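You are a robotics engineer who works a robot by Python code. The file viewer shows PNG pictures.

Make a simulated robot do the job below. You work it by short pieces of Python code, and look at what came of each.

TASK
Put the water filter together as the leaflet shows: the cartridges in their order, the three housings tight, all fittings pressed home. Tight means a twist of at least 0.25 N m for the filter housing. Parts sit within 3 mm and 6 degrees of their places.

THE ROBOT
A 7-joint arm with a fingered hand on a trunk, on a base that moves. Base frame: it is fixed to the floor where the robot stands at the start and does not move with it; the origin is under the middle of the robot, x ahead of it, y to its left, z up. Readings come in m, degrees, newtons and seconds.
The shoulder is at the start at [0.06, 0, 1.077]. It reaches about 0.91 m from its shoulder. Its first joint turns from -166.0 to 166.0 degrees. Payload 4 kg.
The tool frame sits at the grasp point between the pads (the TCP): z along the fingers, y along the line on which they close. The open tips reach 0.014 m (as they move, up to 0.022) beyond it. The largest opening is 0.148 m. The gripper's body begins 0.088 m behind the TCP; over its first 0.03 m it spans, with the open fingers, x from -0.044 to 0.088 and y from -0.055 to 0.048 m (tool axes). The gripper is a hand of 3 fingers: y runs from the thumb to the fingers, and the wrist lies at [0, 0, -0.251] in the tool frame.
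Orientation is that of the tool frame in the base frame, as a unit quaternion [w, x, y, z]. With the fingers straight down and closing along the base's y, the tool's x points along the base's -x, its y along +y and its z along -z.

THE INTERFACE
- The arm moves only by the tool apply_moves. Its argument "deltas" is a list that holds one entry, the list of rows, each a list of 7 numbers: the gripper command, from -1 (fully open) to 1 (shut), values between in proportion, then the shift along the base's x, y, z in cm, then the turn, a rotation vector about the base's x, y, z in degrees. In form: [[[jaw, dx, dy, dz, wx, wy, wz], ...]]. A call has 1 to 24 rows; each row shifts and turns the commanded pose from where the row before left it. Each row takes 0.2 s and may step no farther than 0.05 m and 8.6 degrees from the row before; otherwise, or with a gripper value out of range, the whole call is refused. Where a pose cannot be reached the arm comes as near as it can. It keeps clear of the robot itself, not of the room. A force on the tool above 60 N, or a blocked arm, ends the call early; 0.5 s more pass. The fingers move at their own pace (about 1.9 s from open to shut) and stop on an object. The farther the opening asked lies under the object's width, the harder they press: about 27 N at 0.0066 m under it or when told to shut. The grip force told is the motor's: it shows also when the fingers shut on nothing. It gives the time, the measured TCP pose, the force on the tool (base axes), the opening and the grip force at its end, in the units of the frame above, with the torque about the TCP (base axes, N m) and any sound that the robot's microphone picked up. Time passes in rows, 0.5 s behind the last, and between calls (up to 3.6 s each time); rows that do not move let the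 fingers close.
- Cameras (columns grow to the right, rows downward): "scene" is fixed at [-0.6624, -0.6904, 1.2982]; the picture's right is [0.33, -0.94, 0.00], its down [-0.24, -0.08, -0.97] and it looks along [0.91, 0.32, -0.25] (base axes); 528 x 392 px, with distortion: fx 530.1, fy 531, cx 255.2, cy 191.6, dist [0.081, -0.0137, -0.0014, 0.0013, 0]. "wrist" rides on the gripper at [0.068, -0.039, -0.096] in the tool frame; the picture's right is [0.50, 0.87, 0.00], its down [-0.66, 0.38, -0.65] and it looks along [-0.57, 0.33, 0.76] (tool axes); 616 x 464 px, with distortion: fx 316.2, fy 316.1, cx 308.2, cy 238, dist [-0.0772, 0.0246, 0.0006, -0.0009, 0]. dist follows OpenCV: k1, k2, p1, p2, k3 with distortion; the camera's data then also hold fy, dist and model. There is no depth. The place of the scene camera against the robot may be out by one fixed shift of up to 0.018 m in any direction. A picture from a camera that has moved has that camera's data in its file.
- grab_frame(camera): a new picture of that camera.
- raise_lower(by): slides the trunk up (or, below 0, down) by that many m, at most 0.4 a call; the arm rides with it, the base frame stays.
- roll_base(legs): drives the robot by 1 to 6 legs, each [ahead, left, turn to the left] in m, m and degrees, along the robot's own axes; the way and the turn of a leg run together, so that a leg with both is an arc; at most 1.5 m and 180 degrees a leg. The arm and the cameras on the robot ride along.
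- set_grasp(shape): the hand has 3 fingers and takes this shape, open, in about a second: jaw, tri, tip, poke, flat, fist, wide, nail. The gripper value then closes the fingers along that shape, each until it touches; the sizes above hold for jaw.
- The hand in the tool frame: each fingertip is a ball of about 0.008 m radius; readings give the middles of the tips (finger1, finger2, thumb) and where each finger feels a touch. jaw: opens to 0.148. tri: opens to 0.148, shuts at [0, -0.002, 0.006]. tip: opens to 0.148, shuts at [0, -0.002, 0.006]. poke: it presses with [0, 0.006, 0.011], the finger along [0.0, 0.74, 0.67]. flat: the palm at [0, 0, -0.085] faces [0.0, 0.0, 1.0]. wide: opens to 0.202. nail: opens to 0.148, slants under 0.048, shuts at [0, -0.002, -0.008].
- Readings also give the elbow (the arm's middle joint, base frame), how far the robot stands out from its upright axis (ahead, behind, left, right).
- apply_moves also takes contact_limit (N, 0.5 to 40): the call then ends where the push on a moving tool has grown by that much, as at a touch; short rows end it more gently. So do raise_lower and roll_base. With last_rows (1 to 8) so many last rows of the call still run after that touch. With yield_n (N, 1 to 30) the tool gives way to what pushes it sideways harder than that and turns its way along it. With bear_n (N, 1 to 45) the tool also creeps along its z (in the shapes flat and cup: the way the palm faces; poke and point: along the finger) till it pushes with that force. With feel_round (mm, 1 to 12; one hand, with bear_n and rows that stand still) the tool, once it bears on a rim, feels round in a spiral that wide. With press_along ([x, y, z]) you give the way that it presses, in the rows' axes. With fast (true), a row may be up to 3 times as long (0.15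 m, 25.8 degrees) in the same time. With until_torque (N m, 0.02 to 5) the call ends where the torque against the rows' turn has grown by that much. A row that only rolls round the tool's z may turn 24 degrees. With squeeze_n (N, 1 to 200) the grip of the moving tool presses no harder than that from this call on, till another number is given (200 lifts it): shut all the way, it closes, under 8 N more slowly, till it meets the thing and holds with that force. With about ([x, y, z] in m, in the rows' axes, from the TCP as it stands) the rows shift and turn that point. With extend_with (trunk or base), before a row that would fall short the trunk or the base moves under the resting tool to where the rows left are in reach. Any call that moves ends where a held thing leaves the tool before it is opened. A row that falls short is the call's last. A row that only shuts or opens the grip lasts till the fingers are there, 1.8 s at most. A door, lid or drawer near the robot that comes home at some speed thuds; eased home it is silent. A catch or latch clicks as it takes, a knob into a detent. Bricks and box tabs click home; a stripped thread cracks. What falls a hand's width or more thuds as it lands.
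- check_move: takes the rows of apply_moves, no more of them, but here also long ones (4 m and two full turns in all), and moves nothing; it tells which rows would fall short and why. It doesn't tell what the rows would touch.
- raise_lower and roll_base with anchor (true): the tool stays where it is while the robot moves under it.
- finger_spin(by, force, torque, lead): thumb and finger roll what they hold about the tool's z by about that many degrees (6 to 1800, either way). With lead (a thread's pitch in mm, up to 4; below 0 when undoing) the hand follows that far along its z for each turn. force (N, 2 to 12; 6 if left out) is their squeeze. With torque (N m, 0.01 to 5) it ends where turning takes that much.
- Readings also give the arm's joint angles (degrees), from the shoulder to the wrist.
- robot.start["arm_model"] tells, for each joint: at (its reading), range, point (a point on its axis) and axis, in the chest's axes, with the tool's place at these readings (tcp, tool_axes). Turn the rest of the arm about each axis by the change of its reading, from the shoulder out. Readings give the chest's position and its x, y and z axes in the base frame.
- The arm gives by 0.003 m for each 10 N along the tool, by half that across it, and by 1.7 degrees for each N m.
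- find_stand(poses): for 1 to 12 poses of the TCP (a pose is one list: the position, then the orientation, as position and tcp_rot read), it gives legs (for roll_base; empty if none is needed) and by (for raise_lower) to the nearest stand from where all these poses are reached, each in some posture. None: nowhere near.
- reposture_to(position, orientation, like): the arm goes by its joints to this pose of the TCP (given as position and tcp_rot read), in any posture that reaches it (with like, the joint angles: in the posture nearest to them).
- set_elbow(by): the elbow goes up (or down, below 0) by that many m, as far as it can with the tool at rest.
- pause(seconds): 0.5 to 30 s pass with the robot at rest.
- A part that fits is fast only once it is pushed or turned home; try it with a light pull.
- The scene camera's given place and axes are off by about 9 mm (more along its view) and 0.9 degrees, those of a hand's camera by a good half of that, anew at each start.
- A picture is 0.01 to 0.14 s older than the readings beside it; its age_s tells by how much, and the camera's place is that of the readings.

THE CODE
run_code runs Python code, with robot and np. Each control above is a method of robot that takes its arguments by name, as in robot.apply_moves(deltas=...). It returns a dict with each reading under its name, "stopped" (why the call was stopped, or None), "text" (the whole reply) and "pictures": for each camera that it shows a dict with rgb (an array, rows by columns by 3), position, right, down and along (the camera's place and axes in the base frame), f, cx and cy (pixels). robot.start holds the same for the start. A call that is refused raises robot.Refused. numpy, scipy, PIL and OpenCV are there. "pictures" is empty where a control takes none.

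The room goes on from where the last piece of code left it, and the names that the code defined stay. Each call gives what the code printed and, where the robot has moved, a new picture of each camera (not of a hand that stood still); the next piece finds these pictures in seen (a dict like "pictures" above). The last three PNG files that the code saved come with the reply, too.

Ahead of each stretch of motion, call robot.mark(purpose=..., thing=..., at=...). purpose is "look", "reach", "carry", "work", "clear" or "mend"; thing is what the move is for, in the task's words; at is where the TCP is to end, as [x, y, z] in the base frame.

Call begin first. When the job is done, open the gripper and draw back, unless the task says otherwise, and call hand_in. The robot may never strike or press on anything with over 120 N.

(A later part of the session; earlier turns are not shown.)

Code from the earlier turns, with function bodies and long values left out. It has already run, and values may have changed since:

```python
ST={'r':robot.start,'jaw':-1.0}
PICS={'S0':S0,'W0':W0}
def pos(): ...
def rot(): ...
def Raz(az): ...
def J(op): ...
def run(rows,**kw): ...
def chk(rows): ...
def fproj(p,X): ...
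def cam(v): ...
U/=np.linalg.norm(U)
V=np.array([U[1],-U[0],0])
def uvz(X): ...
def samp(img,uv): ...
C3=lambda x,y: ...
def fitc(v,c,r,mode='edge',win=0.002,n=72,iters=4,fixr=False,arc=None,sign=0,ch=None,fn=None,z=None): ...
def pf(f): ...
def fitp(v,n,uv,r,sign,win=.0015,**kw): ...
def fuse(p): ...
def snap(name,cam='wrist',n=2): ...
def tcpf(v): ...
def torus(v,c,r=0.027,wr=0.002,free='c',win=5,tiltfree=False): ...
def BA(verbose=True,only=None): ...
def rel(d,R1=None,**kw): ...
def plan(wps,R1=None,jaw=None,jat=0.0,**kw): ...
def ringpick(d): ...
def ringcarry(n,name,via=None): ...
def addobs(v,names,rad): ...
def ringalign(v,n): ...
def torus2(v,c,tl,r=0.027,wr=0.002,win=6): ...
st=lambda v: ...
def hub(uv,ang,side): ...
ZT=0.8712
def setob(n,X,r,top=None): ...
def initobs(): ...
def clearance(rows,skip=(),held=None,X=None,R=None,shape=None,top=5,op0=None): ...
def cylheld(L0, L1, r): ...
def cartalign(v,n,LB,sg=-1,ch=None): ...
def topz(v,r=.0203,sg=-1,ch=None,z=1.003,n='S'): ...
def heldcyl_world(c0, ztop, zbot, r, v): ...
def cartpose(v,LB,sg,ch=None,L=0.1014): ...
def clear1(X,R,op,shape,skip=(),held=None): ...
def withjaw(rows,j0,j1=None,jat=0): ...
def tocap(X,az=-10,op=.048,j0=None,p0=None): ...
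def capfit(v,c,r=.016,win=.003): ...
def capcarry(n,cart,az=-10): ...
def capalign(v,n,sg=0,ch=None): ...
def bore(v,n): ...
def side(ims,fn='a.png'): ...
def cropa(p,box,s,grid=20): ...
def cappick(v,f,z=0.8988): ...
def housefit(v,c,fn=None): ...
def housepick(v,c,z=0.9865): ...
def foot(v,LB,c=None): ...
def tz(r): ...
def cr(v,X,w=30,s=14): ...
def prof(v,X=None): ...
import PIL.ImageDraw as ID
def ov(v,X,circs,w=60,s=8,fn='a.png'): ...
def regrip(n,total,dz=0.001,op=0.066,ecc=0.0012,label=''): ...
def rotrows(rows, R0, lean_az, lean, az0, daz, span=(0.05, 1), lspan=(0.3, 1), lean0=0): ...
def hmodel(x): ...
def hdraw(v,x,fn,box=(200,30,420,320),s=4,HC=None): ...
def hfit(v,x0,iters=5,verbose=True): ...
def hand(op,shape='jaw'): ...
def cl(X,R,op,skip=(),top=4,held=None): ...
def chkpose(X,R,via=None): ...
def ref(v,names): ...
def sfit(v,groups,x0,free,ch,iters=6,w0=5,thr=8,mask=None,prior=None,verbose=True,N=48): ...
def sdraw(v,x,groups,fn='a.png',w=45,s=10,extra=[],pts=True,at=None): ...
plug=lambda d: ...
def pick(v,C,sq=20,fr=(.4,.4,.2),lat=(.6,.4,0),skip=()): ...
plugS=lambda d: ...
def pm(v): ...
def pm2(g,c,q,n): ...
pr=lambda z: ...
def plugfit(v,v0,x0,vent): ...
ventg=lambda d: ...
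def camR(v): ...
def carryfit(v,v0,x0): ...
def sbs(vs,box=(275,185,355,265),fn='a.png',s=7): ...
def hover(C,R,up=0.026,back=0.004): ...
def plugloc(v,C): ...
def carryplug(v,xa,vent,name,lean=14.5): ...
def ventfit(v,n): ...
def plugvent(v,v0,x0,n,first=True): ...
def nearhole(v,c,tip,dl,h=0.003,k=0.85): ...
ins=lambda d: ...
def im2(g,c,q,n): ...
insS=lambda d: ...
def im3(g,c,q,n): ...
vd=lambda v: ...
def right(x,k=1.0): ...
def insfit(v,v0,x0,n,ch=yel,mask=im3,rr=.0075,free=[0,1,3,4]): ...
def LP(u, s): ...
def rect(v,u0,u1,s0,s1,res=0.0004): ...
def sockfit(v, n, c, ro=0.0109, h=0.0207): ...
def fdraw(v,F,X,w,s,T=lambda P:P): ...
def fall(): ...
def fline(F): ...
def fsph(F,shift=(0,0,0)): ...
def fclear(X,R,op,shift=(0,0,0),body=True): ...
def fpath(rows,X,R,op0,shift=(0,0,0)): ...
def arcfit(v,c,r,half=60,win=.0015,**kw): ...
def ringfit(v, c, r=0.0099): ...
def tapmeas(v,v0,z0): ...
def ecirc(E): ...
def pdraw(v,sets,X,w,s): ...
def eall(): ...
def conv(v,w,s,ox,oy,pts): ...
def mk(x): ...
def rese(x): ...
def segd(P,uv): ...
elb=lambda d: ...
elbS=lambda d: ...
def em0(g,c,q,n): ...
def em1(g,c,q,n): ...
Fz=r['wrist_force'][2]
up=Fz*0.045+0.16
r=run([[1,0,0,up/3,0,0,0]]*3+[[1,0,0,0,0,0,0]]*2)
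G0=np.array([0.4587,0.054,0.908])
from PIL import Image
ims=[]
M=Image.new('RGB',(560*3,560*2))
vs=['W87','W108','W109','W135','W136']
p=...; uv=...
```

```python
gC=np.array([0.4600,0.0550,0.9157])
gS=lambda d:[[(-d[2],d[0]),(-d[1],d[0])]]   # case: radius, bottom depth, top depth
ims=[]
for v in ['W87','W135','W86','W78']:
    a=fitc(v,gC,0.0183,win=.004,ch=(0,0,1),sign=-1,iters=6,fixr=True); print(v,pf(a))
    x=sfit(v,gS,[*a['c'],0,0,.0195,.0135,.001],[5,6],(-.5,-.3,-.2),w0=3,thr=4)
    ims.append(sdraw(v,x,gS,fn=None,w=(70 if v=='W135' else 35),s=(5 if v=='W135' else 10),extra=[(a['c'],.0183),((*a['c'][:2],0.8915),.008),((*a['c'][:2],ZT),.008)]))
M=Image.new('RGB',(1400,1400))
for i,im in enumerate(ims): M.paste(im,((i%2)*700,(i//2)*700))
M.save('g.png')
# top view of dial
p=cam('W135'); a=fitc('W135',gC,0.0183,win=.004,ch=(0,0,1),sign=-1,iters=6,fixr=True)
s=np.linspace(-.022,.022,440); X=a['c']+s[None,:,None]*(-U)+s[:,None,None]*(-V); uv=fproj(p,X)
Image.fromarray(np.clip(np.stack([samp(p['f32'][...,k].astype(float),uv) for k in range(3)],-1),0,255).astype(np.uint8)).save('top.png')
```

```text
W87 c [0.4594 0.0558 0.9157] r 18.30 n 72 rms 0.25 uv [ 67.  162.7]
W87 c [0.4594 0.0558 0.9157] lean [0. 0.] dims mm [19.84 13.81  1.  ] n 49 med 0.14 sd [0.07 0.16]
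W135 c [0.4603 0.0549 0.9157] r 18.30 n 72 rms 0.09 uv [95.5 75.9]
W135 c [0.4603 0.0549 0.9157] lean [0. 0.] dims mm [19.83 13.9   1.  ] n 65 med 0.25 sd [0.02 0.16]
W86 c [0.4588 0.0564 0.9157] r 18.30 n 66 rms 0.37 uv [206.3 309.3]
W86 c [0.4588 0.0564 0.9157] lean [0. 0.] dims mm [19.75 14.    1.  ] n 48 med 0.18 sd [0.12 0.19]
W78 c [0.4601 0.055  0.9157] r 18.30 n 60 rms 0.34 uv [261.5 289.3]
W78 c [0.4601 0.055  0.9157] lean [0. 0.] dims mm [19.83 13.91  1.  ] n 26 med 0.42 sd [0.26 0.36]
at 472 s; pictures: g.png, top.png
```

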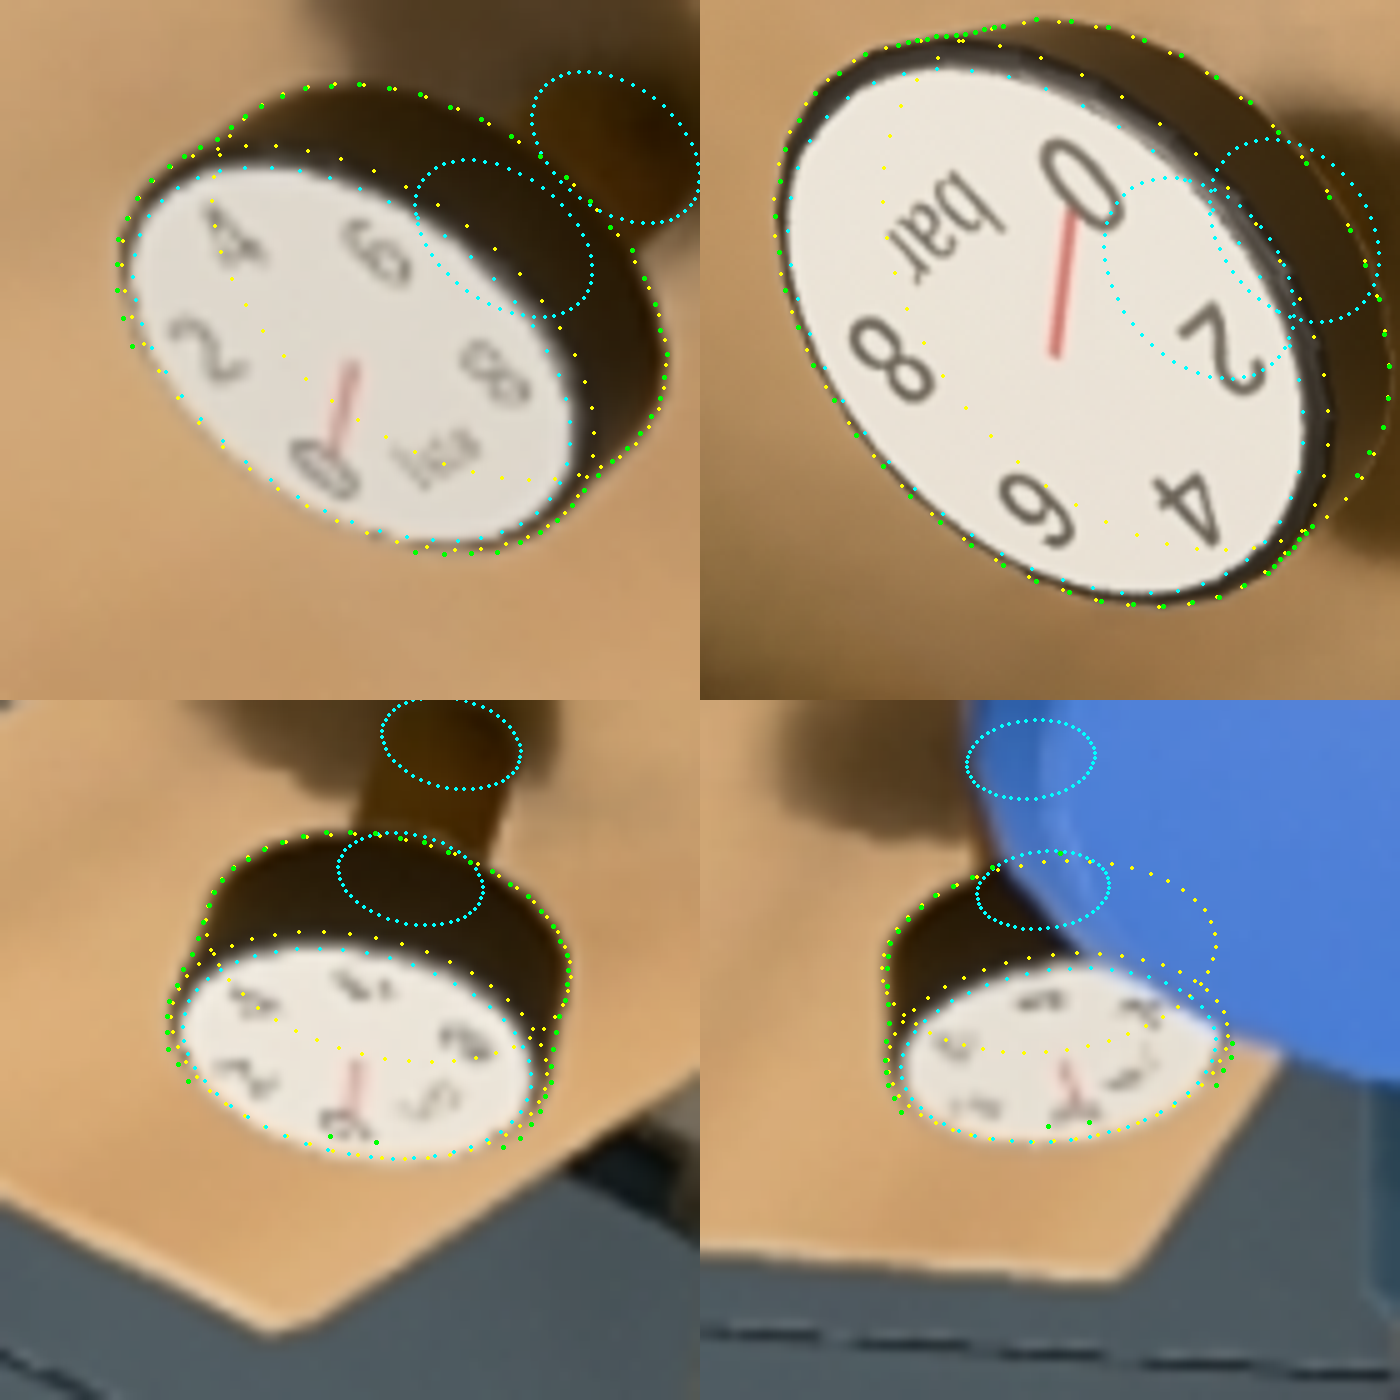

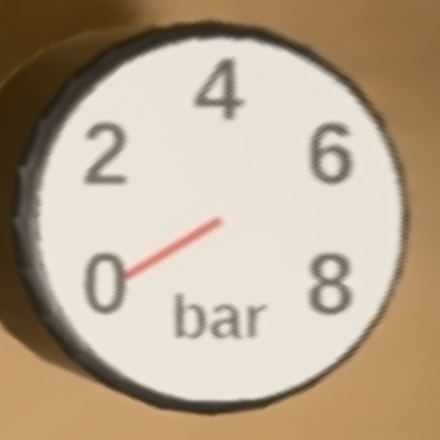

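```python
setob('elbow',[0.4700,-0.0965],.0105,0.9565); setob('elbarm',np.array([0.4700,-0.0965,0])+U*.02,.009,0.955)
setob('gauge',gC,.0205,0.9158)
GPc=np.array([0.4053,-0.0683,0.9227])
for az in (-75,-53.7,-40,-30,-20,-15,-5):
    X=np.array([GPc[0],GPc[1],0.9457]); 
    print(az,'GP open .056:',cl(X,Raz(az),.056,skip=('gauge','GP')),'| up5cm:',cl(X+[0,0,.05],Raz(az),.056,skip=('gauge','GP'),top=2),'| pick:',cl([*gC[:2],0.9145],Raz(az),.058,skip=('gauge',),top=2))
for az in (-53.7,-30,-15):
    print(az,chkpose([*gC[:2],0.9145],Raz(az),via=[(pos()+[0,0,.04],rot())])[:200]); print(chkpose([GPc[0],GPc[1],0.9457],Raz(az),via=[(pos()+[0,0,.04],rot())])[:200])
```

```text
-75 GP open .056: white -5 (f2prox), plate 29 (f2tip), elbow 35 (f2tip), colS 35 (f2tip) | up5cm: white 1 (f2mid), elbow 47 (f2tip) | pick: table 28 (f1tip), elbarm 54 (f2prox)
-53.7 GP open .056: white 5 (f2prox), elbow 17 (f2mid), IN 24 (f2tip), plate 29 (f2tip) | up5cm: white 8 (f2mid), elbow 38 (f2tip) | pick: table 28 (f1tip), elbarm 65 (f2prox)
-40 GP open .056: elbow 7 (f2mid), white 17 (f2prox), IN 18 (f2tip), elbarm 22 (f2mid) | up5cm: white 19 (f2mid), elbow 34 (f2tip) | pick: table 28 (f1tip), plate 65 (thmid)
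-30 GP open .056: elbow 2 (f2mid), elbarm 15 (f2mid), IN 15 (f2tip), white 23 (palm) | up5cm: white 29 (f2mid), elbow 32 (f2tip) | pick: table 28 (f1tip), plate 60 (thmid)
-20 GP open .056: elbow 1 (f2mid), elbarm 8 (f2mid), IN 15 (f2tip), white 23 (palm) | up5cm: elbow 32 (f2tip), elbarm 37 (f2tip) | pick: table 28 (f1tip), plate 55 (thmid)
-15 GP open .056: elbow 2 (f2mid), elbarm 7 (f2mid), IN 16 (f2tip), white 23 (palm) | up5cm: elbow 32 (f2tip), elbarm 36 (f2tip) | pick: table 28 (f1tip), plate 54 (thmid)
-5 GP open .056: elbarm 6 (f2mid), elbow 8 (f2mid), IN 19 (f2tip), white 23 (palm) | up5cm: white 34 (thmid), elbow 34 (f2tip) | pick: table 28 (f1tip), plate 52 (thmid)
-53.7 every row is in reach
fingertips at the last pose, as now bent (base frame): [[0.471, 0.082, 0.911], [0.468, 0.043, 0.911], [0.442, 0.053, 0.911]]
every row is in reach
fingertips at the last pose, as now bent (base frame): [[0.416, -0.041, 0.942], [0.413, -0.08, 0.942], [0.388, -0.07, 0.942]]
-30 every row is in reach
fingertips at the last pose, as now bent (base frame): [[0.459, 0.084, 0.911], [0.471, 0.048, 0.911], [0.445, 0.046, 0.911]]
every row is in reach
fingertips at the last pose, as now bent (base frame): [[0.404, -0.039, 0.942], [0.417, -0.076, 0.942], [0.39, -0.077, 0.942]]
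-15 every row is in reach
fingertips at the last pose, as now bent (base frame): [[0.451, 0.083, 0.911], [0.473, 0.051, 0.911], [0.447, 0.043, 0.911]]
every row is in reach
fingertips at the last pose, as now bent (base frame): [[0.396, -0.04, 0.942], [0.418, -0.072, 0.942], [0.393, -0.081, 0.942]]
at 472 s; pictures: scene, wrist
```

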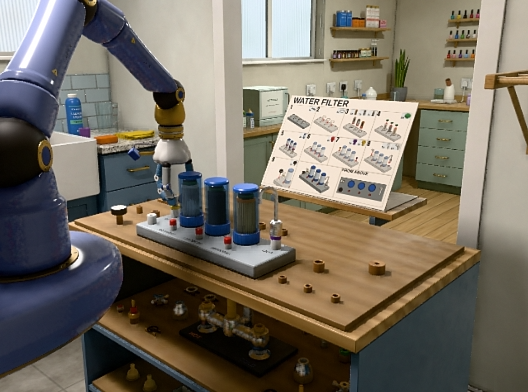

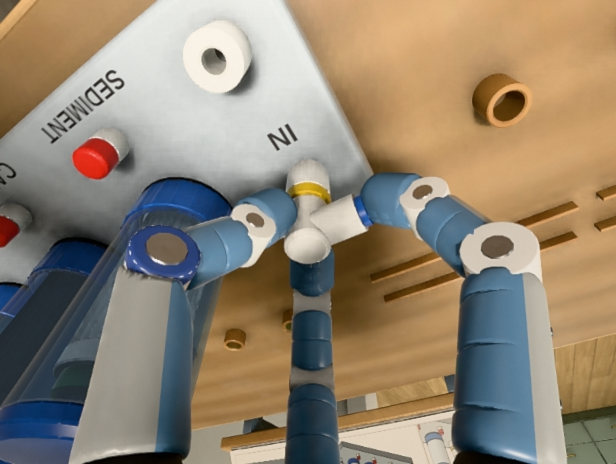

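```python
Rg=Raz(-46)
gG=np.array([gC[0],gC[1],0.9087])
H=hover(gG,Rg,up=.026,back=0.0); print(H)
P=pos()
r0=[[J(0.066),0,0,-0.1,0,0,0]]
rows=plan([P+[0,0.002,0.037],[H[0],H[1]-0.03,P[2]+0.030],H],R1=Rg,v=0.04,rad=0.035,rotspan=(0.2,0.9),p0=P+[0,0,-.001])
withjaw(rows,J(0.066),J(0.056),0.45)
print(np.round(rows,2))
print(cl(P,rot(),0.066,skip=('elbow','elbarm','IN')))
clearance(r0+rows,skip=('IN',),top=6); clearance(rows,skip=('IN',),top=6,op0=.066)
print(chk(r0+rows))
```

```text
[0.46   0.055  0.9402]
[[ 0.11 -0.    0.08  1.31 -0.    0.    0.  ]
 [ 0.11 -0.15  1.46  2.19 -0.    0.    0.12]
 [ 0.11 -0.4   3.71  0.   -0.06  0.08  2.06]
 [ 0.24 -0.41  3.72 -0.23 -0.06  0.08  2.06]
 [ 0.24 -0.3   3.48 -1.24 -0.06  0.08  2.06]
 [ 0.24 -0.06  1.94 -2.01 -0.03  0.05  1.2 ]
 [ 0.24  0.    0.77 -1.06 -0.    0.    0.  ]]
white 14 (palm), GP 30 (thtip), plate 34 (thtip), colS 38 (thtip)
clearance mm: elbarm -14 (f1tip, row 1), elbow -1 (thtip, row 1), white 13 (palm, row 1), gauge 15 (thtip, row 8), plate 33 (thtip, row 1), GP 37 (thtip, row 1)
clearance mm: elbarm 4 (f1tip, row 1), gauge 16 (thtip, row 7), white 17 (palm, row 1), elbow 18 (thtip, row 1), GP 31 (thtip, row 1), plate 38 (thtip, row 1)
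every row is in reach
at 472 s; pictures: scene, wrist
```

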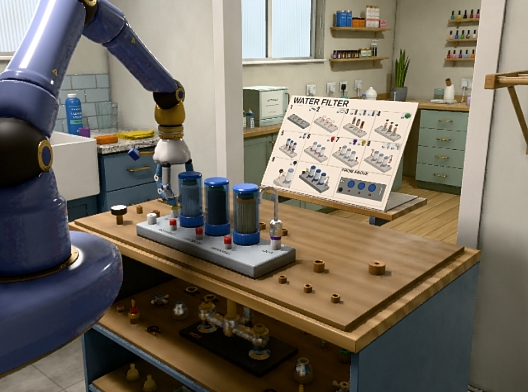

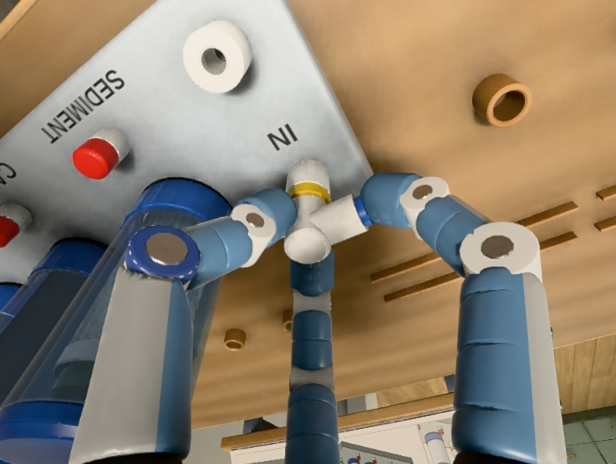

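```python
robot.mark(purpose='clear',thing='elbow',at=(P+[0,0,.03]).tolist())
r=run([[J(0.066),0,0,0,0,0,0]])
print(r['opening'],r['fingertips'],r.get('touch'))
if r['opening']>0.06:
    rows=plan([pos()+[0,0.002,0.037],[H[0],H[1]-0.03,P[2]+0.030],H],R1=Rg,v=0.04,rad=0.035,rotspan=(0.2,0.9))
    withjaw(rows,J(0.066),J(0.056),0.45)
    robot.mark(purpose='reach',thing='gauge',at=H.tolist())
    r=run(rows)
    snap('W141'); snap('S76','scene')
```

```text
t 474.3 pos [0.4732, -0.0966, 0.9514] az -53.5 tilt 0.4 F [0.3, -0.4, 0.1] T [0.0, 0.01, 0.04] op 0.0668 gf 0.1 stopped None
    mean force: [-0.09, 0.18, 0.08]
    fingertips: [[0.039, 0.0219, 0.006], [-0.0351, 0.0195, 0.0056], [0.0005, -0.0403, 0.0065]]
    joint angles: [-38.5, 40.3, -21.5, 93.2, 18.2, 49.6, -20.0]
    joints allow a turn about the tool's z of: [220.0, -210.0]
0.0668 [[0.039, 0.0219, 0.006], [-0.0351, 0.0195, 0.0056], [0.0005, -0.0403, 0.0065]] None
t 476.2 pos [0.4597, 0.0548, 0.9422] az -46.4 tilt 0.1 F [-0.2, 0.5, 0.7] T [-0.02, 0.01, 0.01] op 0.0559 gf 0.1 stopped None
    fingertips: [[0.0308, 0.0176, 0.0065], [-0.0315, 0.018, 0.0066], [-0.0005, -0.0361, 0.0056]]
    joint angles: [-52.4, 42.0, -17.3, 90.8, 15.2, 49.6, -7.8]
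    joints allow a turn about the tool's z of: [210.0, -210.0]
at 476 s; pictures: scene, wrist
```

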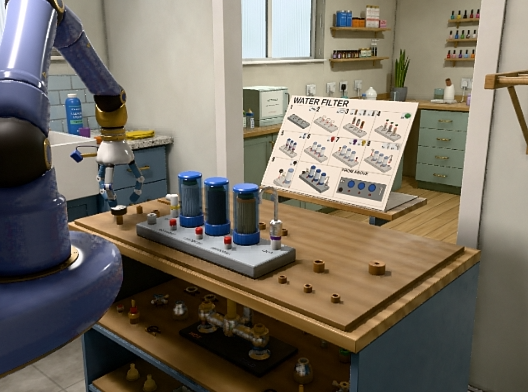

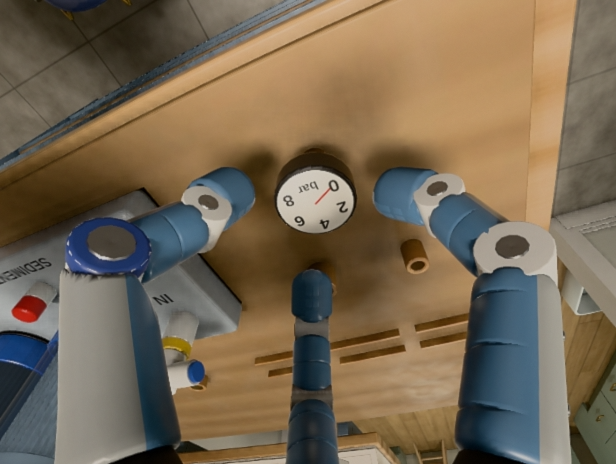

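```python
dS=lambda d:[[(0,d[0])]]
xd=sfit('W141',dS,[*gC,0,0,.0183],[0,1,5],(0,0,1),w0=10,iters=8,thr=20,N=96)
xd2=sfit('W141',dS,[*gC,0,0,.0183],[0,1,2,3,4],(0,0,1),w0=10,iters=8,thr=20,N=96)
for v in ('W135','W136','W108'):
    sfit(v,dS,[*gC,0,0,.0183],[0,1,2,3,4],(0,0,1),w0=6,iters=8,thr=20,N=96)
xd=sfit('W141',dS,xd,[0,1,5],(0,0,1),w0=3,iters=4,thr=20,N=96)
sdraw('W141',xd,dS,w=60,s=7)
print(tcpf('W141'),pos())
G,rows=pick('W141',[xd[0],xd[1],0.9085],skip=('gauge',))
print(G)
```

```text
W141 c [0.4604 0.0557 0.9157] lean [0. 0.] dims mm [18.21] n 96 med 0.08 sd [0.03 0.03 0.02]
W141 c [0.4606 0.0555 0.9153] lean [ 0.3 -0.3] dims mm [18.3] n 96 med 0.06 sd [0.1  0.1  0.2  0.25 0.22]
W135 c [0.4603 0.055  0.9158] lean [ 0.  -0.2] dims mm [18.3] n 96 med 0.09 sd [0.06 0.08 0.16 0.17 0.21]
W136 c [0.4598 0.0548 0.9153] lean [-0.3  0.1] dims mm [18.3] n 66 med 0.05 sd [0.07 0.15 0.21 0.21 0.21]
W108 c [0.46   0.0558 0.9166] lean [-0.5  0.2] dims mm [18.3] n 62 med 0.09 sd [0.22 0.18 0.45 0.45 0.28]
W141 c [0.4604 0.0557 0.9157] lean [0. 0.] dims mm [18.21] n 96 med 0.08 sd [0.03 0.03 0.02]
[0.4591 0.0547 0.942 ] [0.4597 0.0548 0.9422]
move cm [ 0.13  0.1  -2.8 ]
clearance mm: table 28 (f1tip, row 3), plate 71 (thmid, row 3), elbarm 73 (f2prox, row 3), GP 91 (thmid, row 3), elbow 91 (f2prox, row 3)
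[0.4604 0.0557 0.914 ]
at 476 s; pictures: a.png
```

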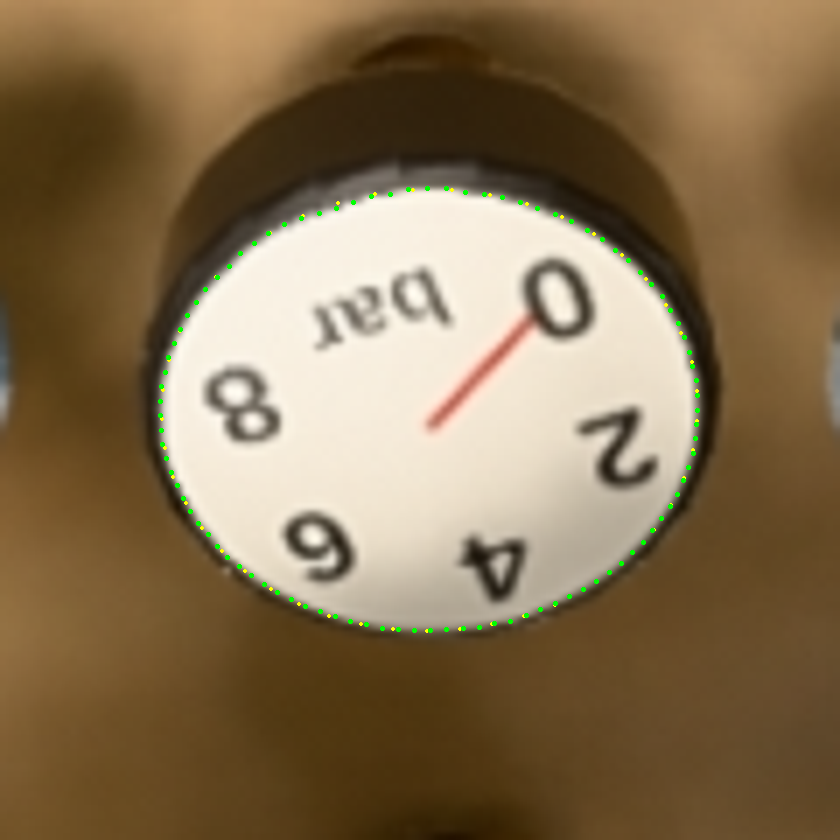

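```python
G,rows=pick('W141',[xd[0],xd[1],0.9095],skip=('gauge',))
robot.mark(purpose='reach',thing='gauge',at=G.tolist())
r=run(rows)
snap('W142'); x1=sfit('W142',dS,xd,[0,1,2,3,4],(0,0,1),w0=8,iters=8,thr=20,N=96)
t=tcpf('W142'); off=(x1[:3]-t); print('dial - tcp mm',np.round(off*1000,1))
if np.hypot(*off[:2])<.0022 and -.002<off[2]<.0035:
    r=run([[1,0,0,0,0,0,0]],squeeze_n=16)
    snap('W143'); x2=sfit('W143',dS,x1,[0,1,2,3,4],(0,0,1),w0=10,iters=8,thr=20,N=96); print('dial - tcp mm',np.round((x2[:3]-tcpf('W143'))*1000,1))
```

```text
move cm [ 0.13  0.1  -2.7 ]
clearance mm: table 29 (f1tip, row 3), plate 71 (thmid, row 3), elbarm 73 (f2prox, row 3), elbow 91 (f2prox, row 3), GP 91 (thmid, row 3)
t 477.3 pos [0.4608, 0.0554, 0.9149] az -46.4 tilt 0.0 F [0.3, -0.4, 0.3] T [0.02, 0.01, -0.01] op 0.0559 gf 0.1 stopped None
    fingertips: [[0.0308, 0.0176, 0.0065], [-0.0315, 0.018, 0.0066], [-0.0005, -0.0361, 0.0056]]
    joint angles: [-52.9, 45.2, -18.0, 90.7, 17.4, 46.9, -9.3]
    joints allow a turn about the tool's z of: [210.0, -210.0]
W142 c [0.4604 0.0555 0.9156] lean [ 0.1 -0.2] dims mm [18.21] n 96 med 0.07 sd [0.08 0.09 0.14 0.18 0.17]
dial - tcp mm [-0.5 -0.3  0.8]
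t 478.6 pos [0.4607, 0.0556, 0.9147] az -46.4 tilt 0.0 F [-0.1, -0.1, -0.4] T [-0.01, 0.0, -0.01] op 0.0346 gf 11.5 stopped None
    mean force: [-0.01, -0.16, 0.38]
    fingertips: [[0.0216, 0.0137, 0.0064], [-0.0207, 0.0127, 0.0063], [-0.0006, -0.0268, 0.006]]
    touch: [[0.0177, 0.0106, 0.0053], [-0.0168, 0.0085, 0.0062], [-0.0001, -0.021, 0.0064]]
    joint angles: [-52.9, 45.2, -17.9, 90.7, 17.4, 46.8, -9.3]
    joints allow a turn about the tool's z of: [210.0, -210.0]
W143 c [0.4599 0.0562 0.9155] lean [-0.1  0. ] dims mm [18.21] n 96 med 0.07 sd [0.08 0.08 0.13 0.17 0.17]
dial - tcp mm [-0.9  0.2  0.9]
at 479 s; pictures: scene, wrist
```

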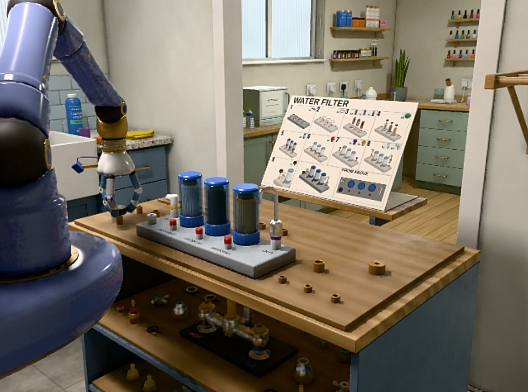

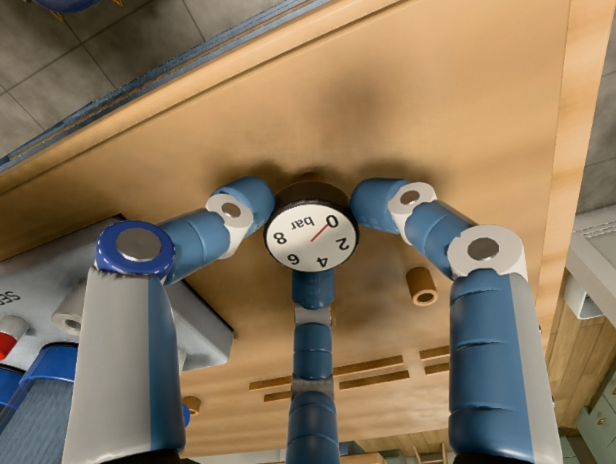

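```python
offg=x2[:3]-tcpf('W143')
T=np.array([GPc[0]+.0008,GPc[1]-.0003,0.9227+.020+.0415])-offg
P=pos()
rows=[[1,0,0,0.6,0,0,0],[1,0,0,1.0,0,0,0],[1,0,0,1.2,0,0,0]]
r2=plan([[P[0],P[1],T[2]+.003],[T[0],T[1],T[2]]],v=0.035,rad=0.04,p0=P+[0,0,.028])
withjaw(r2,1); rows+=r2
print(np.round(rows,2)); clearance(rows,skip=('gauge',),held=None,op0=.040)
ok=True
X=P.copy()
for r_ in rows:
    X=X+np.array(r_[1:4])/100; print(np.round(uvz(X+offg-[0,0,.0415]),3),end=' ')
print()
robot.mark(purpose='carry',thing='gauge',at=T.tolist())
r=run(rows)
snap('W144'); snap('S77','scene',4)
```

```text
[[ 1.    0.    0.    0.6   0.    0.    0.  ]
 [ 1.    0.    0.    1.    0.    0.    0.  ]
 [ 1.    0.    0.    1.2   0.    0.    0.  ]
 [ 1.    0.    0.    1.13  0.    0.    0.  ]
 [ 1.   -0.24 -0.56  2.28  0.    0.    0.  ]
 [ 1.   -1.18 -2.73  0.87  0.    0.    0.  ]
 [ 1.   -1.27 -2.95 -0.07  0.    0.    0.  ]
 [ 1.   -1.27 -2.95 -0.07  0.    0.    0.  ]
 [ 1.   -0.96 -2.21 -0.05  0.    0.    0.  ]
 [ 1.   -0.45 -1.03 -0.02  0.    0.    0.  ]]
clearance mm: white 19 (f2prox, row 10), table 30 (f1tip, row 1), elbow 45 (f2tip, row 10), GP 46 (f1tip, row 10), elbarm 47 (f2tip, row 9)
[0.236 0.399 0.88 ] [0.236 0.399 0.89 ] [0.236 0.399 0.902] [0.236 0.399 0.913] [0.23  0.399 0.936] [0.2   0.399 0.945] [0.168 0.399 0.944] [0.136 0.399 0.943] [0.112 0.399 0.943] [0.1   0.399 0.943] 
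t 481.0 pos [0.4064, -0.0668, 0.9831] az -46.4 tilt 0.1 F [-0.6, 0.3, -0.9] T [0.04, -0.01, 0.02] op 0.0359 gf 10.7 stopped None
    fingertips: [[0.0206, 0.0134, 0.0049], [-0.0207, 0.0127, 0.0063], [-0.0001, -0.0258, 0.0063]]
    touch: [[0.0151, 0.0097, 0.0041], [-0.0171, 0.0095, 0.006], [-0.0007, -0.0212, 0.0059]]
    joint angles: [-43.2, 27.8, -20.3, 107.8, 13.0, 46.5, -21.1]
    joints allow a turn about the tool's z of: [230.0, -210.0]
at 481 s; pictures: scene, wrist
```

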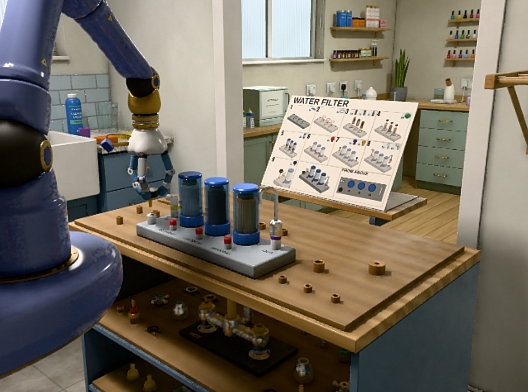

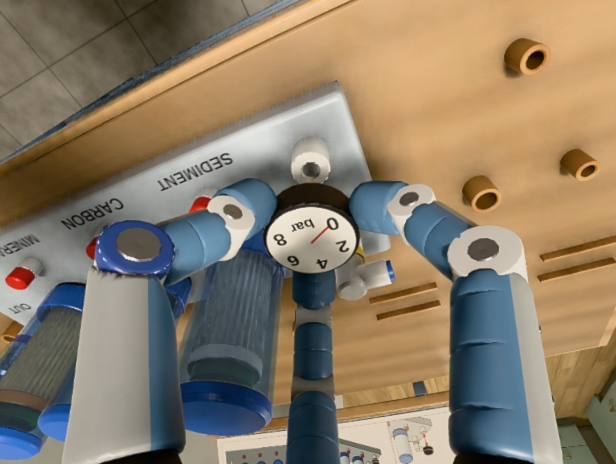

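```python
x3=sfit('W144',dS,carryfit('W144','W143',x2),[0,1,2,3,4],(0,0,1),w0=6,iters=8,thr=20,N=96)
print('dial - tcp mm',np.round((x3[:3]-tcpf('W144'))*1000,1),'tcpf',tcpf('W144'))
def gtip(x,L=.0415): ax=np.array([x[3],x[4],1]); ax/=np.linalg.norm(ax); return x[:3]-ax*L
a=fitc('W144',GPc,.0044,win=.003,sign=1); print(pf(a))
b=fitc('W144',a['c'],.0044,win=.0015,sign=1,fixr=True); print(pf(b))
print('hole - tip mm',np.round((a['c']-gtip(x3))*1000,2))
im=sdraw('W144',x3,dS,fn=None,w=32,s=14,extra=[(a['c'],a['r']),(a['c'],.011),(a['c']-[0,0,.0207],.011)],at=a['c'])
im2=cr('S77',x3[:3]-[0,0,.035],32,14)
p=cam('S77'); uv=fproj(p,x3[:3]-[0,0,.035]); d=ID.Draw(im2)
for X in (x3[:3],gtip(x3),a['c']):
    u=fproj(p,X); q=((u[0]-(int(uv[0])-32)+.5)*14,(u[1]-(int(uv[1])-32)+.5)*14); d.ellipse((q[0]-3,q[1]-3,q[0]+3,q[1]+3),fill='red')
M=Image.new('RGB',(1792,896)); M.paste(im,(0,0)); M.paste(im2,(896,0)); M.save('a.png')
```

```text
W144 c [ 0.4065 -0.0666  0.9851] lean [ 0.2 -1.1] dims mm [18.21] n 96 med 0.10 sd [0.09 0.09 0.14 0.18 0.19]
dial - tcp mm [-0.4 -0.1  2. ] tcpf [ 0.4069 -0.0665  0.9831]
c [ 0.4073 -0.0672  0.9227] r 4.82 n 55 rms 0.15 uv [310.9 169.1]
c [ 0.4068 -0.0674  0.9227] r 4.40 n 46 rms 0.17 uv [310. 169.]
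hole - tip mm [  0.9   -1.3  -20.88]
at 481 s; pictures: a.png
```

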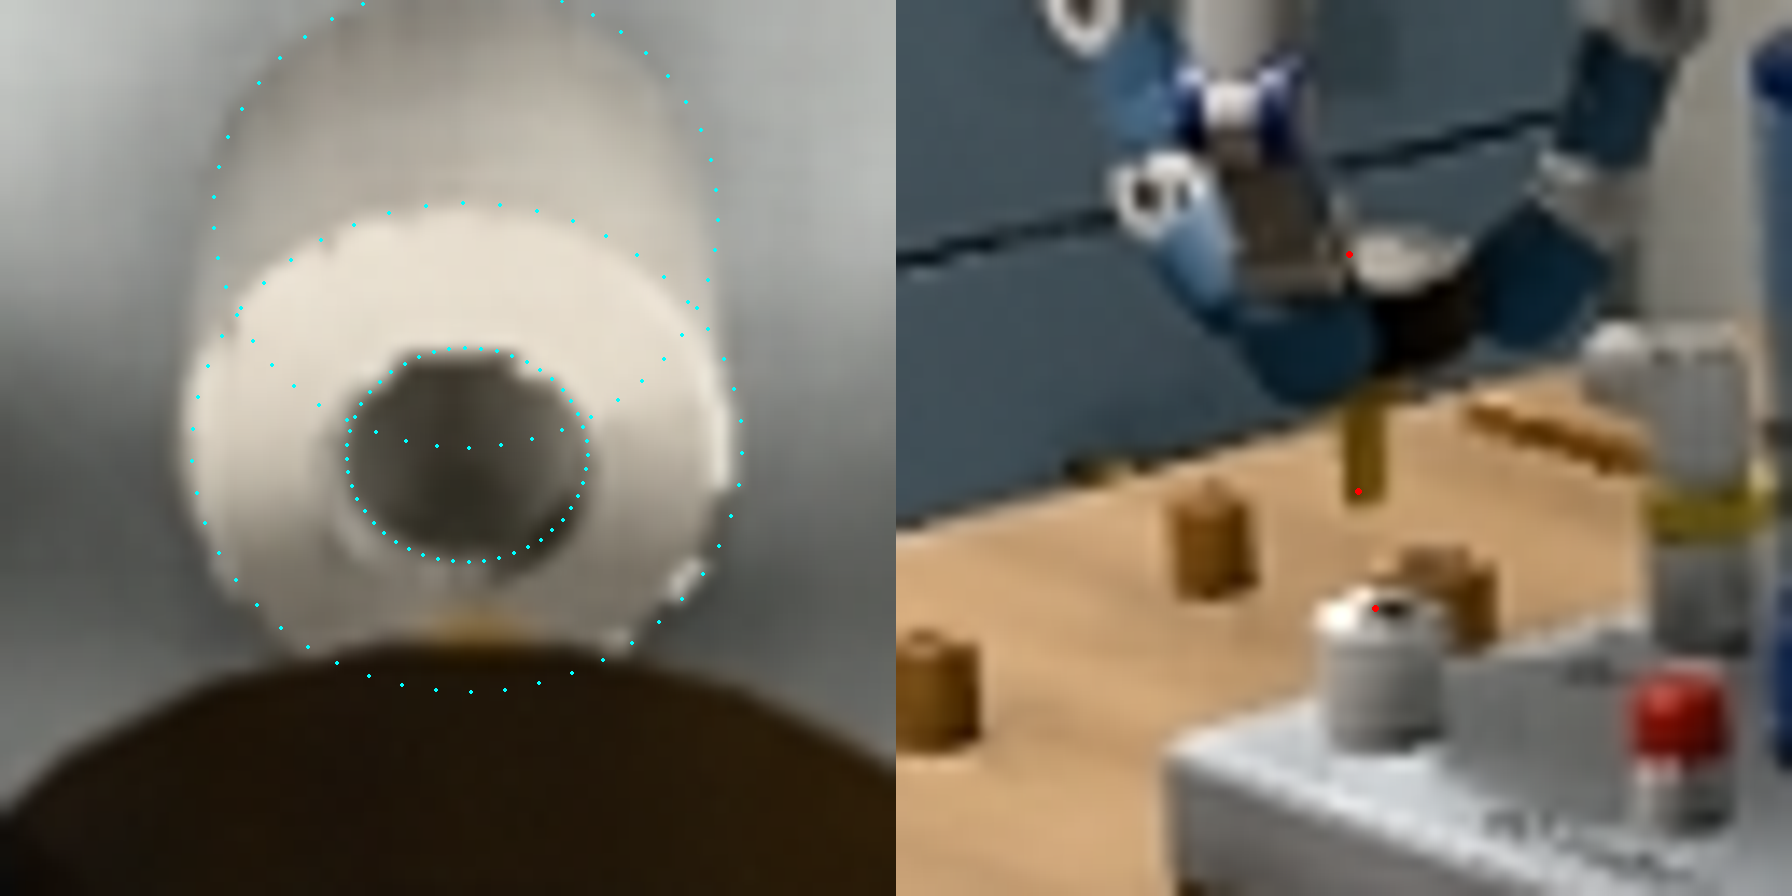

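```python
hole=np.array([0.4068,-0.0674,0.9227])
robot.mark(purpose='carry',thing='gauge',at=[0.4069,-0.0682,0.9665])
r=run([[1,0.02,-0.05,-0.9,0,0,0],[1,0.01,-0.02,-0.75,0,0,0]])
snap('W145'); snap('S78','scene',4)
x4=sfit('W145',dS,carryfit('W145','W144',x3),[0,1,2,3,4],(0,0,1),w0=6,iters=8,thr=20,N=96)
print('tip',gtip(x4),'hole - tip mm',np.round((hole-gtip(x4))*1000,2))
c=sockfit('W145','GP',hole.copy()); print(c)
ST.pop('I',None)
im=sdraw('W145',x4,dS,fn=None,w=32,s=14,extra=[(hole,.0044),(hole,.011),(hole-[0,0,.0207],.011),(gtip(x4),.004)],at=hole)
im2=cr('S78',hole+[0,0,.01],32,14)
M=Image.new('RGB',(1792,896)); M.paste(im,(0,0)); M.paste(im2,(896,0)); M.save('a.png')
```

```text
t 481.8 pos [0.4064, -0.0692, 0.9679] az -46.4 tilt 0.0 F [-0.2, 0.3, -0.2] T [0.02, 0.03, 0.0] op 0.0359 gf 10.9 stopped None
    fingertips: [[0.0206, 0.0134, 0.0049], [-0.0207, 0.0127, 0.0063], [-0.0001, -0.0258, 0.0063]]
    touch: [[0.0156, 0.0101, 0.005], [-0.0171, 0.0085, 0.006], [-0.0001, -0.0204, 0.0051]]
    joint angles: [-44.1, 30.1, -21.6, 108.2, 15.3, 44.5, -23.2]
    joints allow a turn about the tool's z of: [230.0, -210.0]
W145 c [ 0.4068 -0.069   0.9695] lean [ 0.1 -1.1] dims mm [18.21] n 96 med 0.10 sd [0.09 0.09 0.14 0.18 0.19]
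tip [ 0.4067 -0.0682  0.928 ] hole - tip mm [ 0.1   0.79 -5.33]
flanks mm [-11.8  10.4]
[ 0.4063 -0.0679  0.9227]
at 482 s; pictures: scene, wrist, a.png
```

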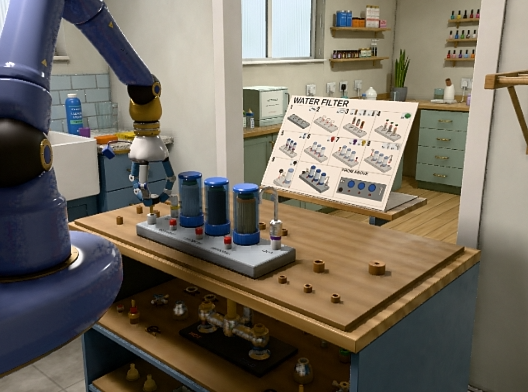

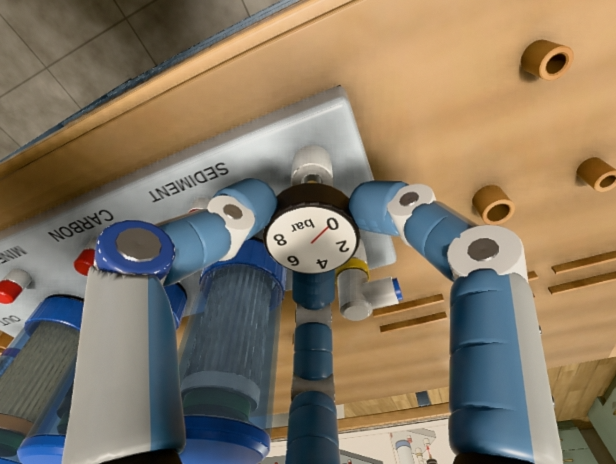

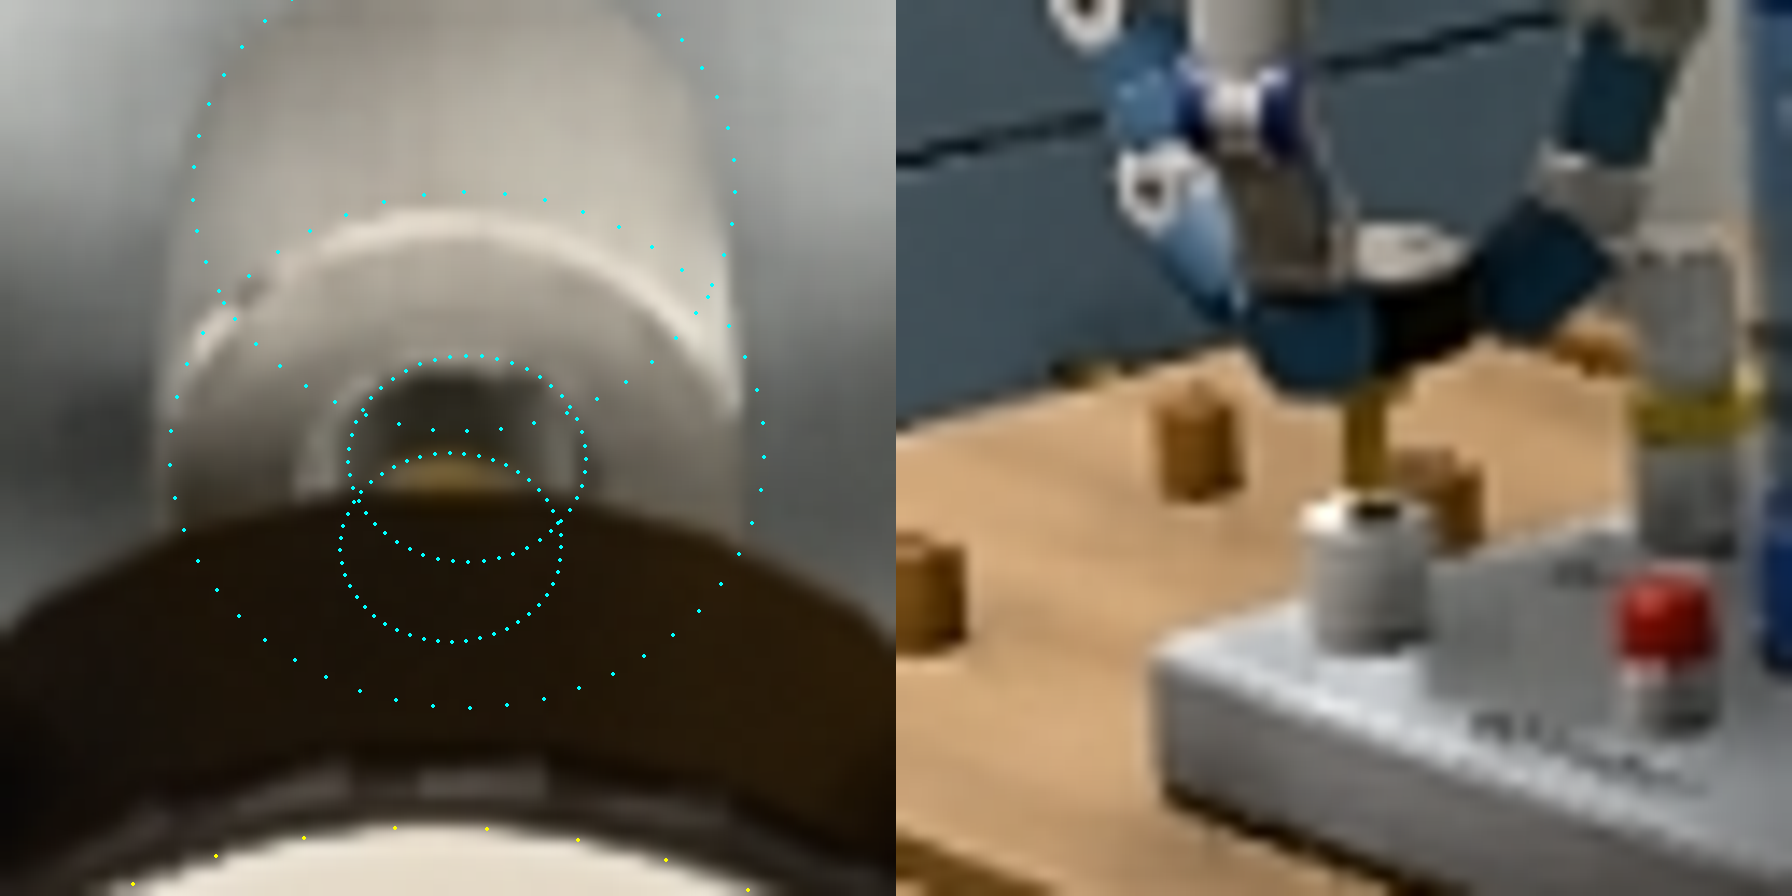

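```python
robot.mark(purpose='work',thing='gauge',at=[0.4064,-0.0692,0.945])
r=run([[1,0,0,-0.2,0,0,0]]*3+[[1,0,0,-0.3,0,0,0]]*6,contact_limit=4)
snap('W146')
x5=sfit('W146',dS,carryfit('W146','W145',x4),[0,1,2,3,4],(0,0,1),w0=6,iters=8,thr=20,N=96); print('tip',gtip(x5))
```

```text
t 484.4 pos [0.408, -0.0691, 0.9461] az -46.4 tilt 0.0 F [0.8, 0.9, -0.7] T [-0.01, -0.01, -0.03] op 0.0364 gf 15.5 stopped stopped in row 9: the force on the tool changed by as much as was asked; the commanded pose now lies on the row's line, as far along as the tool got
    fingertips: [[0.0206, 0.0134, 0.0049], [-0.02, 0.0131, 0.0056], [-0.0004, -0.025, 0.0049]]
    touch: [[0.0166, 0.0105, 0.0052], [-0.0173, 0.0104, 0.0057], [0.0002, -0.0199, 0.0054]]
    joint angles: [-43.1, 32.4, -20.4, 109.0, 16.4, 41.5, -24.0]
    joints allow a turn about the tool's z of: [230.0, -210.0]
    heard: snap
    stopped in row 9: the force on the tool changed by as much as was asked; the commanded pose now lies on the row's line, as far along as the tool got
W146 c [ 0.4073 -0.0686  0.9486] lean [ 0.3 -0.2] dims mm [18.21] n 96 med 0.09 sd [0.09 0.09 0.14 0.18 0.17]
tip [ 0.4071 -0.0685  0.9071]
at 484 s; pictures: scene, wrist
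```

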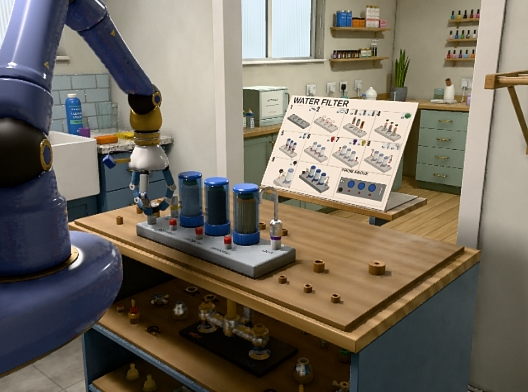

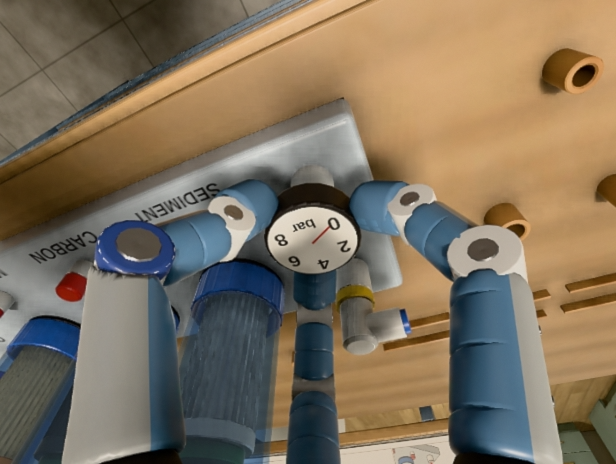

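```python
robot.mark(purpose='work',thing='gauge',at=[0.408,-0.0691,0.9455])
r=run([[1,0,0,0,0,0,0]]*4,bear_n=9,press_along=[0,0,-1])
Fz=r['wrist_force'][2]; print(Fz)
snap('W147'); x6=sfit('W147',dS,carryfit('W147','W146',x5),[0,1,2,3,4],(0,0,1),w0=8,iters=8,thr=20,N=96)
up=Fz*0.045+0.16
r=run([[1,0,0,up/3,0,0,0]]*3+[[1,0,0,0,0,0,0]]*2)
snap('W148'); x7=sfit('W148',dS,x6,[0,1,2,3,4],(0,0,1),w0=8,iters=8,thr=20,N=96)
```

```text
t 485.5 pos [0.4069, -0.069, 0.9433] az -46.4 tilt 0.1 F [-1.8, 2.0, 8.1] T [-0.01, 0.02, -0.03] op 0.0361 gf 15.8 stopped None
    mean force: [-0.72, 1.23, 6.58]
    fingertips: [[0.0206, 0.0134, 0.0049], [-0.0201, 0.013, 0.0049], [-0.0004, -0.025, 0.0049]]
    touch: [[0.0169, 0.0105, 0.005], [-0.0163, 0.0102, 0.0053], [0.0007, -0.0192, 0.0054]]
    joint angles: [-42.9, 32.6, -20.3, 108.9, 16.4, 41.4, -24.0]
    joints allow a turn about the tool's z of: [230.0, -210.0]
8.1
W147 c [ 0.4068 -0.0688  0.9474] lean [ 0.4 -0.3] dims mm [18.21] n 96 med 0.06 sd [0.08 0.08 0.13 0.17 0.16]
t 487.0 pos [0.4078, -0.069, 0.9452] az -46.4 tilt 0.0 F [-0.9, 0.3, -3.1] T [0.0, -0.02, 0.0] op 0.0367 gf 16.1 stopped None
    mean force: [-0.82, 0.98, -2.1]
    fingertips: [[0.0206, 0.0134, 0.0049], [-0.0203, 0.013, 0.0066], [-0.0007, -0.0258, 0.0052]]
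    touch: [[0.0173, 0.011, 0.0045], [-0.0165, 0.0095, 0.0063], [0.0003, -0.0202, 0.0043]]
    joint angles: [-43.0, 32.4, -20.3, 108.9, 16.3, 41.5, -23.9]
    joints allow a turn about the tool's z of: [230.0, -210.0]
W148 c [ 0.407  -0.0684  0.9475] lean [ 0.4 -0.3] dims mm [18.21] n 96 med 0.10 sd [0.09 0.09 0.14 0.18 0.18]
at 487 s; pictures: scene, wrist
```

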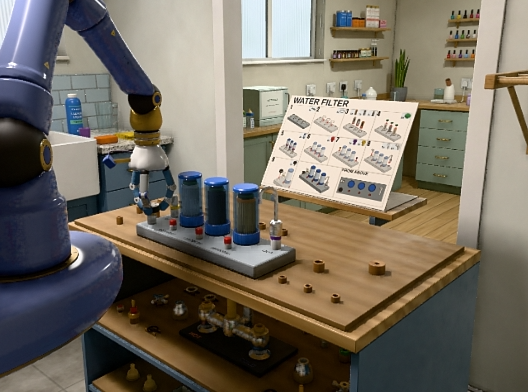

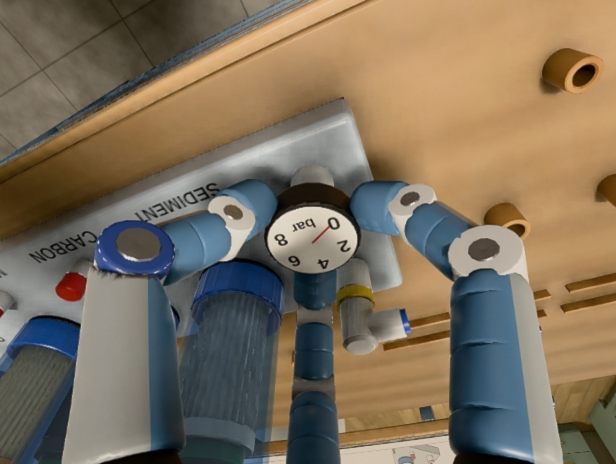

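```python
setob('gauge',[0.4068,-0.0686],.0205,0.9478)
P=pos(); E=np.array([0.315,-0.035,1.085])
rows=plan([P+[-0.002,0.002,0.055],E],v=0.04,rad=0.04)
withjaw(rows,J(0.054),-1,0.5)
print(np.round(rows,2)); clearance(rows,skip=('GP',),op0=.054,top=6); print(cl(P,rot(),.054,skip=('GP',)))
d=clearance(rows,skip=('GP','gauge'),op0=.054,top=3)
if d>0.006:
    robot.mark(purpose='clear',thing='gauge',at=E.tolist())
    r=run([[J(0.054),0,0,0,0,0,0]])
    r=run(rows+[[-1,0,0,0,0,0,0]])
    snap('W149',n=4); snap('S79','scene',6)
```

```text
[[ 0.27 -0.04  0.04  1.21  0.    0.    0.  ]
 [ 0.27 -0.32  0.17  2.55  0.    0.    0.  ]
 [ 0.27 -1.46  0.56  3.05  0.    0.    0.  ]
 [-1.   -2.34  0.83  2.39  0.    0.    0.  ]
 [-1.   -2.44  0.86  2.28  0.    0.    0.  ]
 [-1.   -1.83  0.65  1.71  0.    0.    0.  ]
 [-1.   -0.85  0.3   0.8   0.    0.    0.  ]]
clearance mm: gauge 5 (thtip, row 1), elbow 10 (f2mid, row 1), white 11 (f2prox, row 1), IN 20 (f2tip, row 1), elbarm 27 (f2mid, row 1), plate 31 (f2tip, row 1)
gauge 5 (thtip), elbow 9 (f2mid), white 11 (f2prox), IN 18 (f2tip)
clearance mm: elbow 10 (f2mid, row 1), white 11 (f2prox, row 1), IN 20 (f2tip, row 1)
t 488.3 pos [0.4077, -0.0684, 0.9458] az -46.4 tilt 0.0 F [-0.3, -0.3, -0.1] T [0.03, 0.01, 0.03] op 0.0545 gf 0.0 stopped None
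    mean force: [-0.19, 0.37, -0.78]
    fingertips: [[0.0303, 0.0179, 0.0065], [-0.0304, 0.0174, 0.0059], [0.0001, -0.0351, 0.006]]
    joint angles: [-43.0, 32.3, -20.3, 108.8, 16.3, 41.6, -23.9]
    joints allow a turn about the tool's z of: [230.0, -210.0]
t 490.4 pos [0.3141, -0.0335, 1.0851] az -46.4 tilt 0.0 F [-0.1, 0.4, -0.7] T [-0.01, 0.02, -0.02] op 0.1479 gf 0.1 stopped None
    fingertips: [[0.0708, 0.0409, 0.0058], [-0.0707, 0.0414, 0.0063], [0.0011, -0.082, 0.0075]]
    joint angles: [-54.8, 4.6, -22.4, 118.8, 2.1, 56.9, -5.9]
    joints allow a turn about the tool's z of: [180.0, -160.0]
at 490 s; pictures: scene, wrist
```

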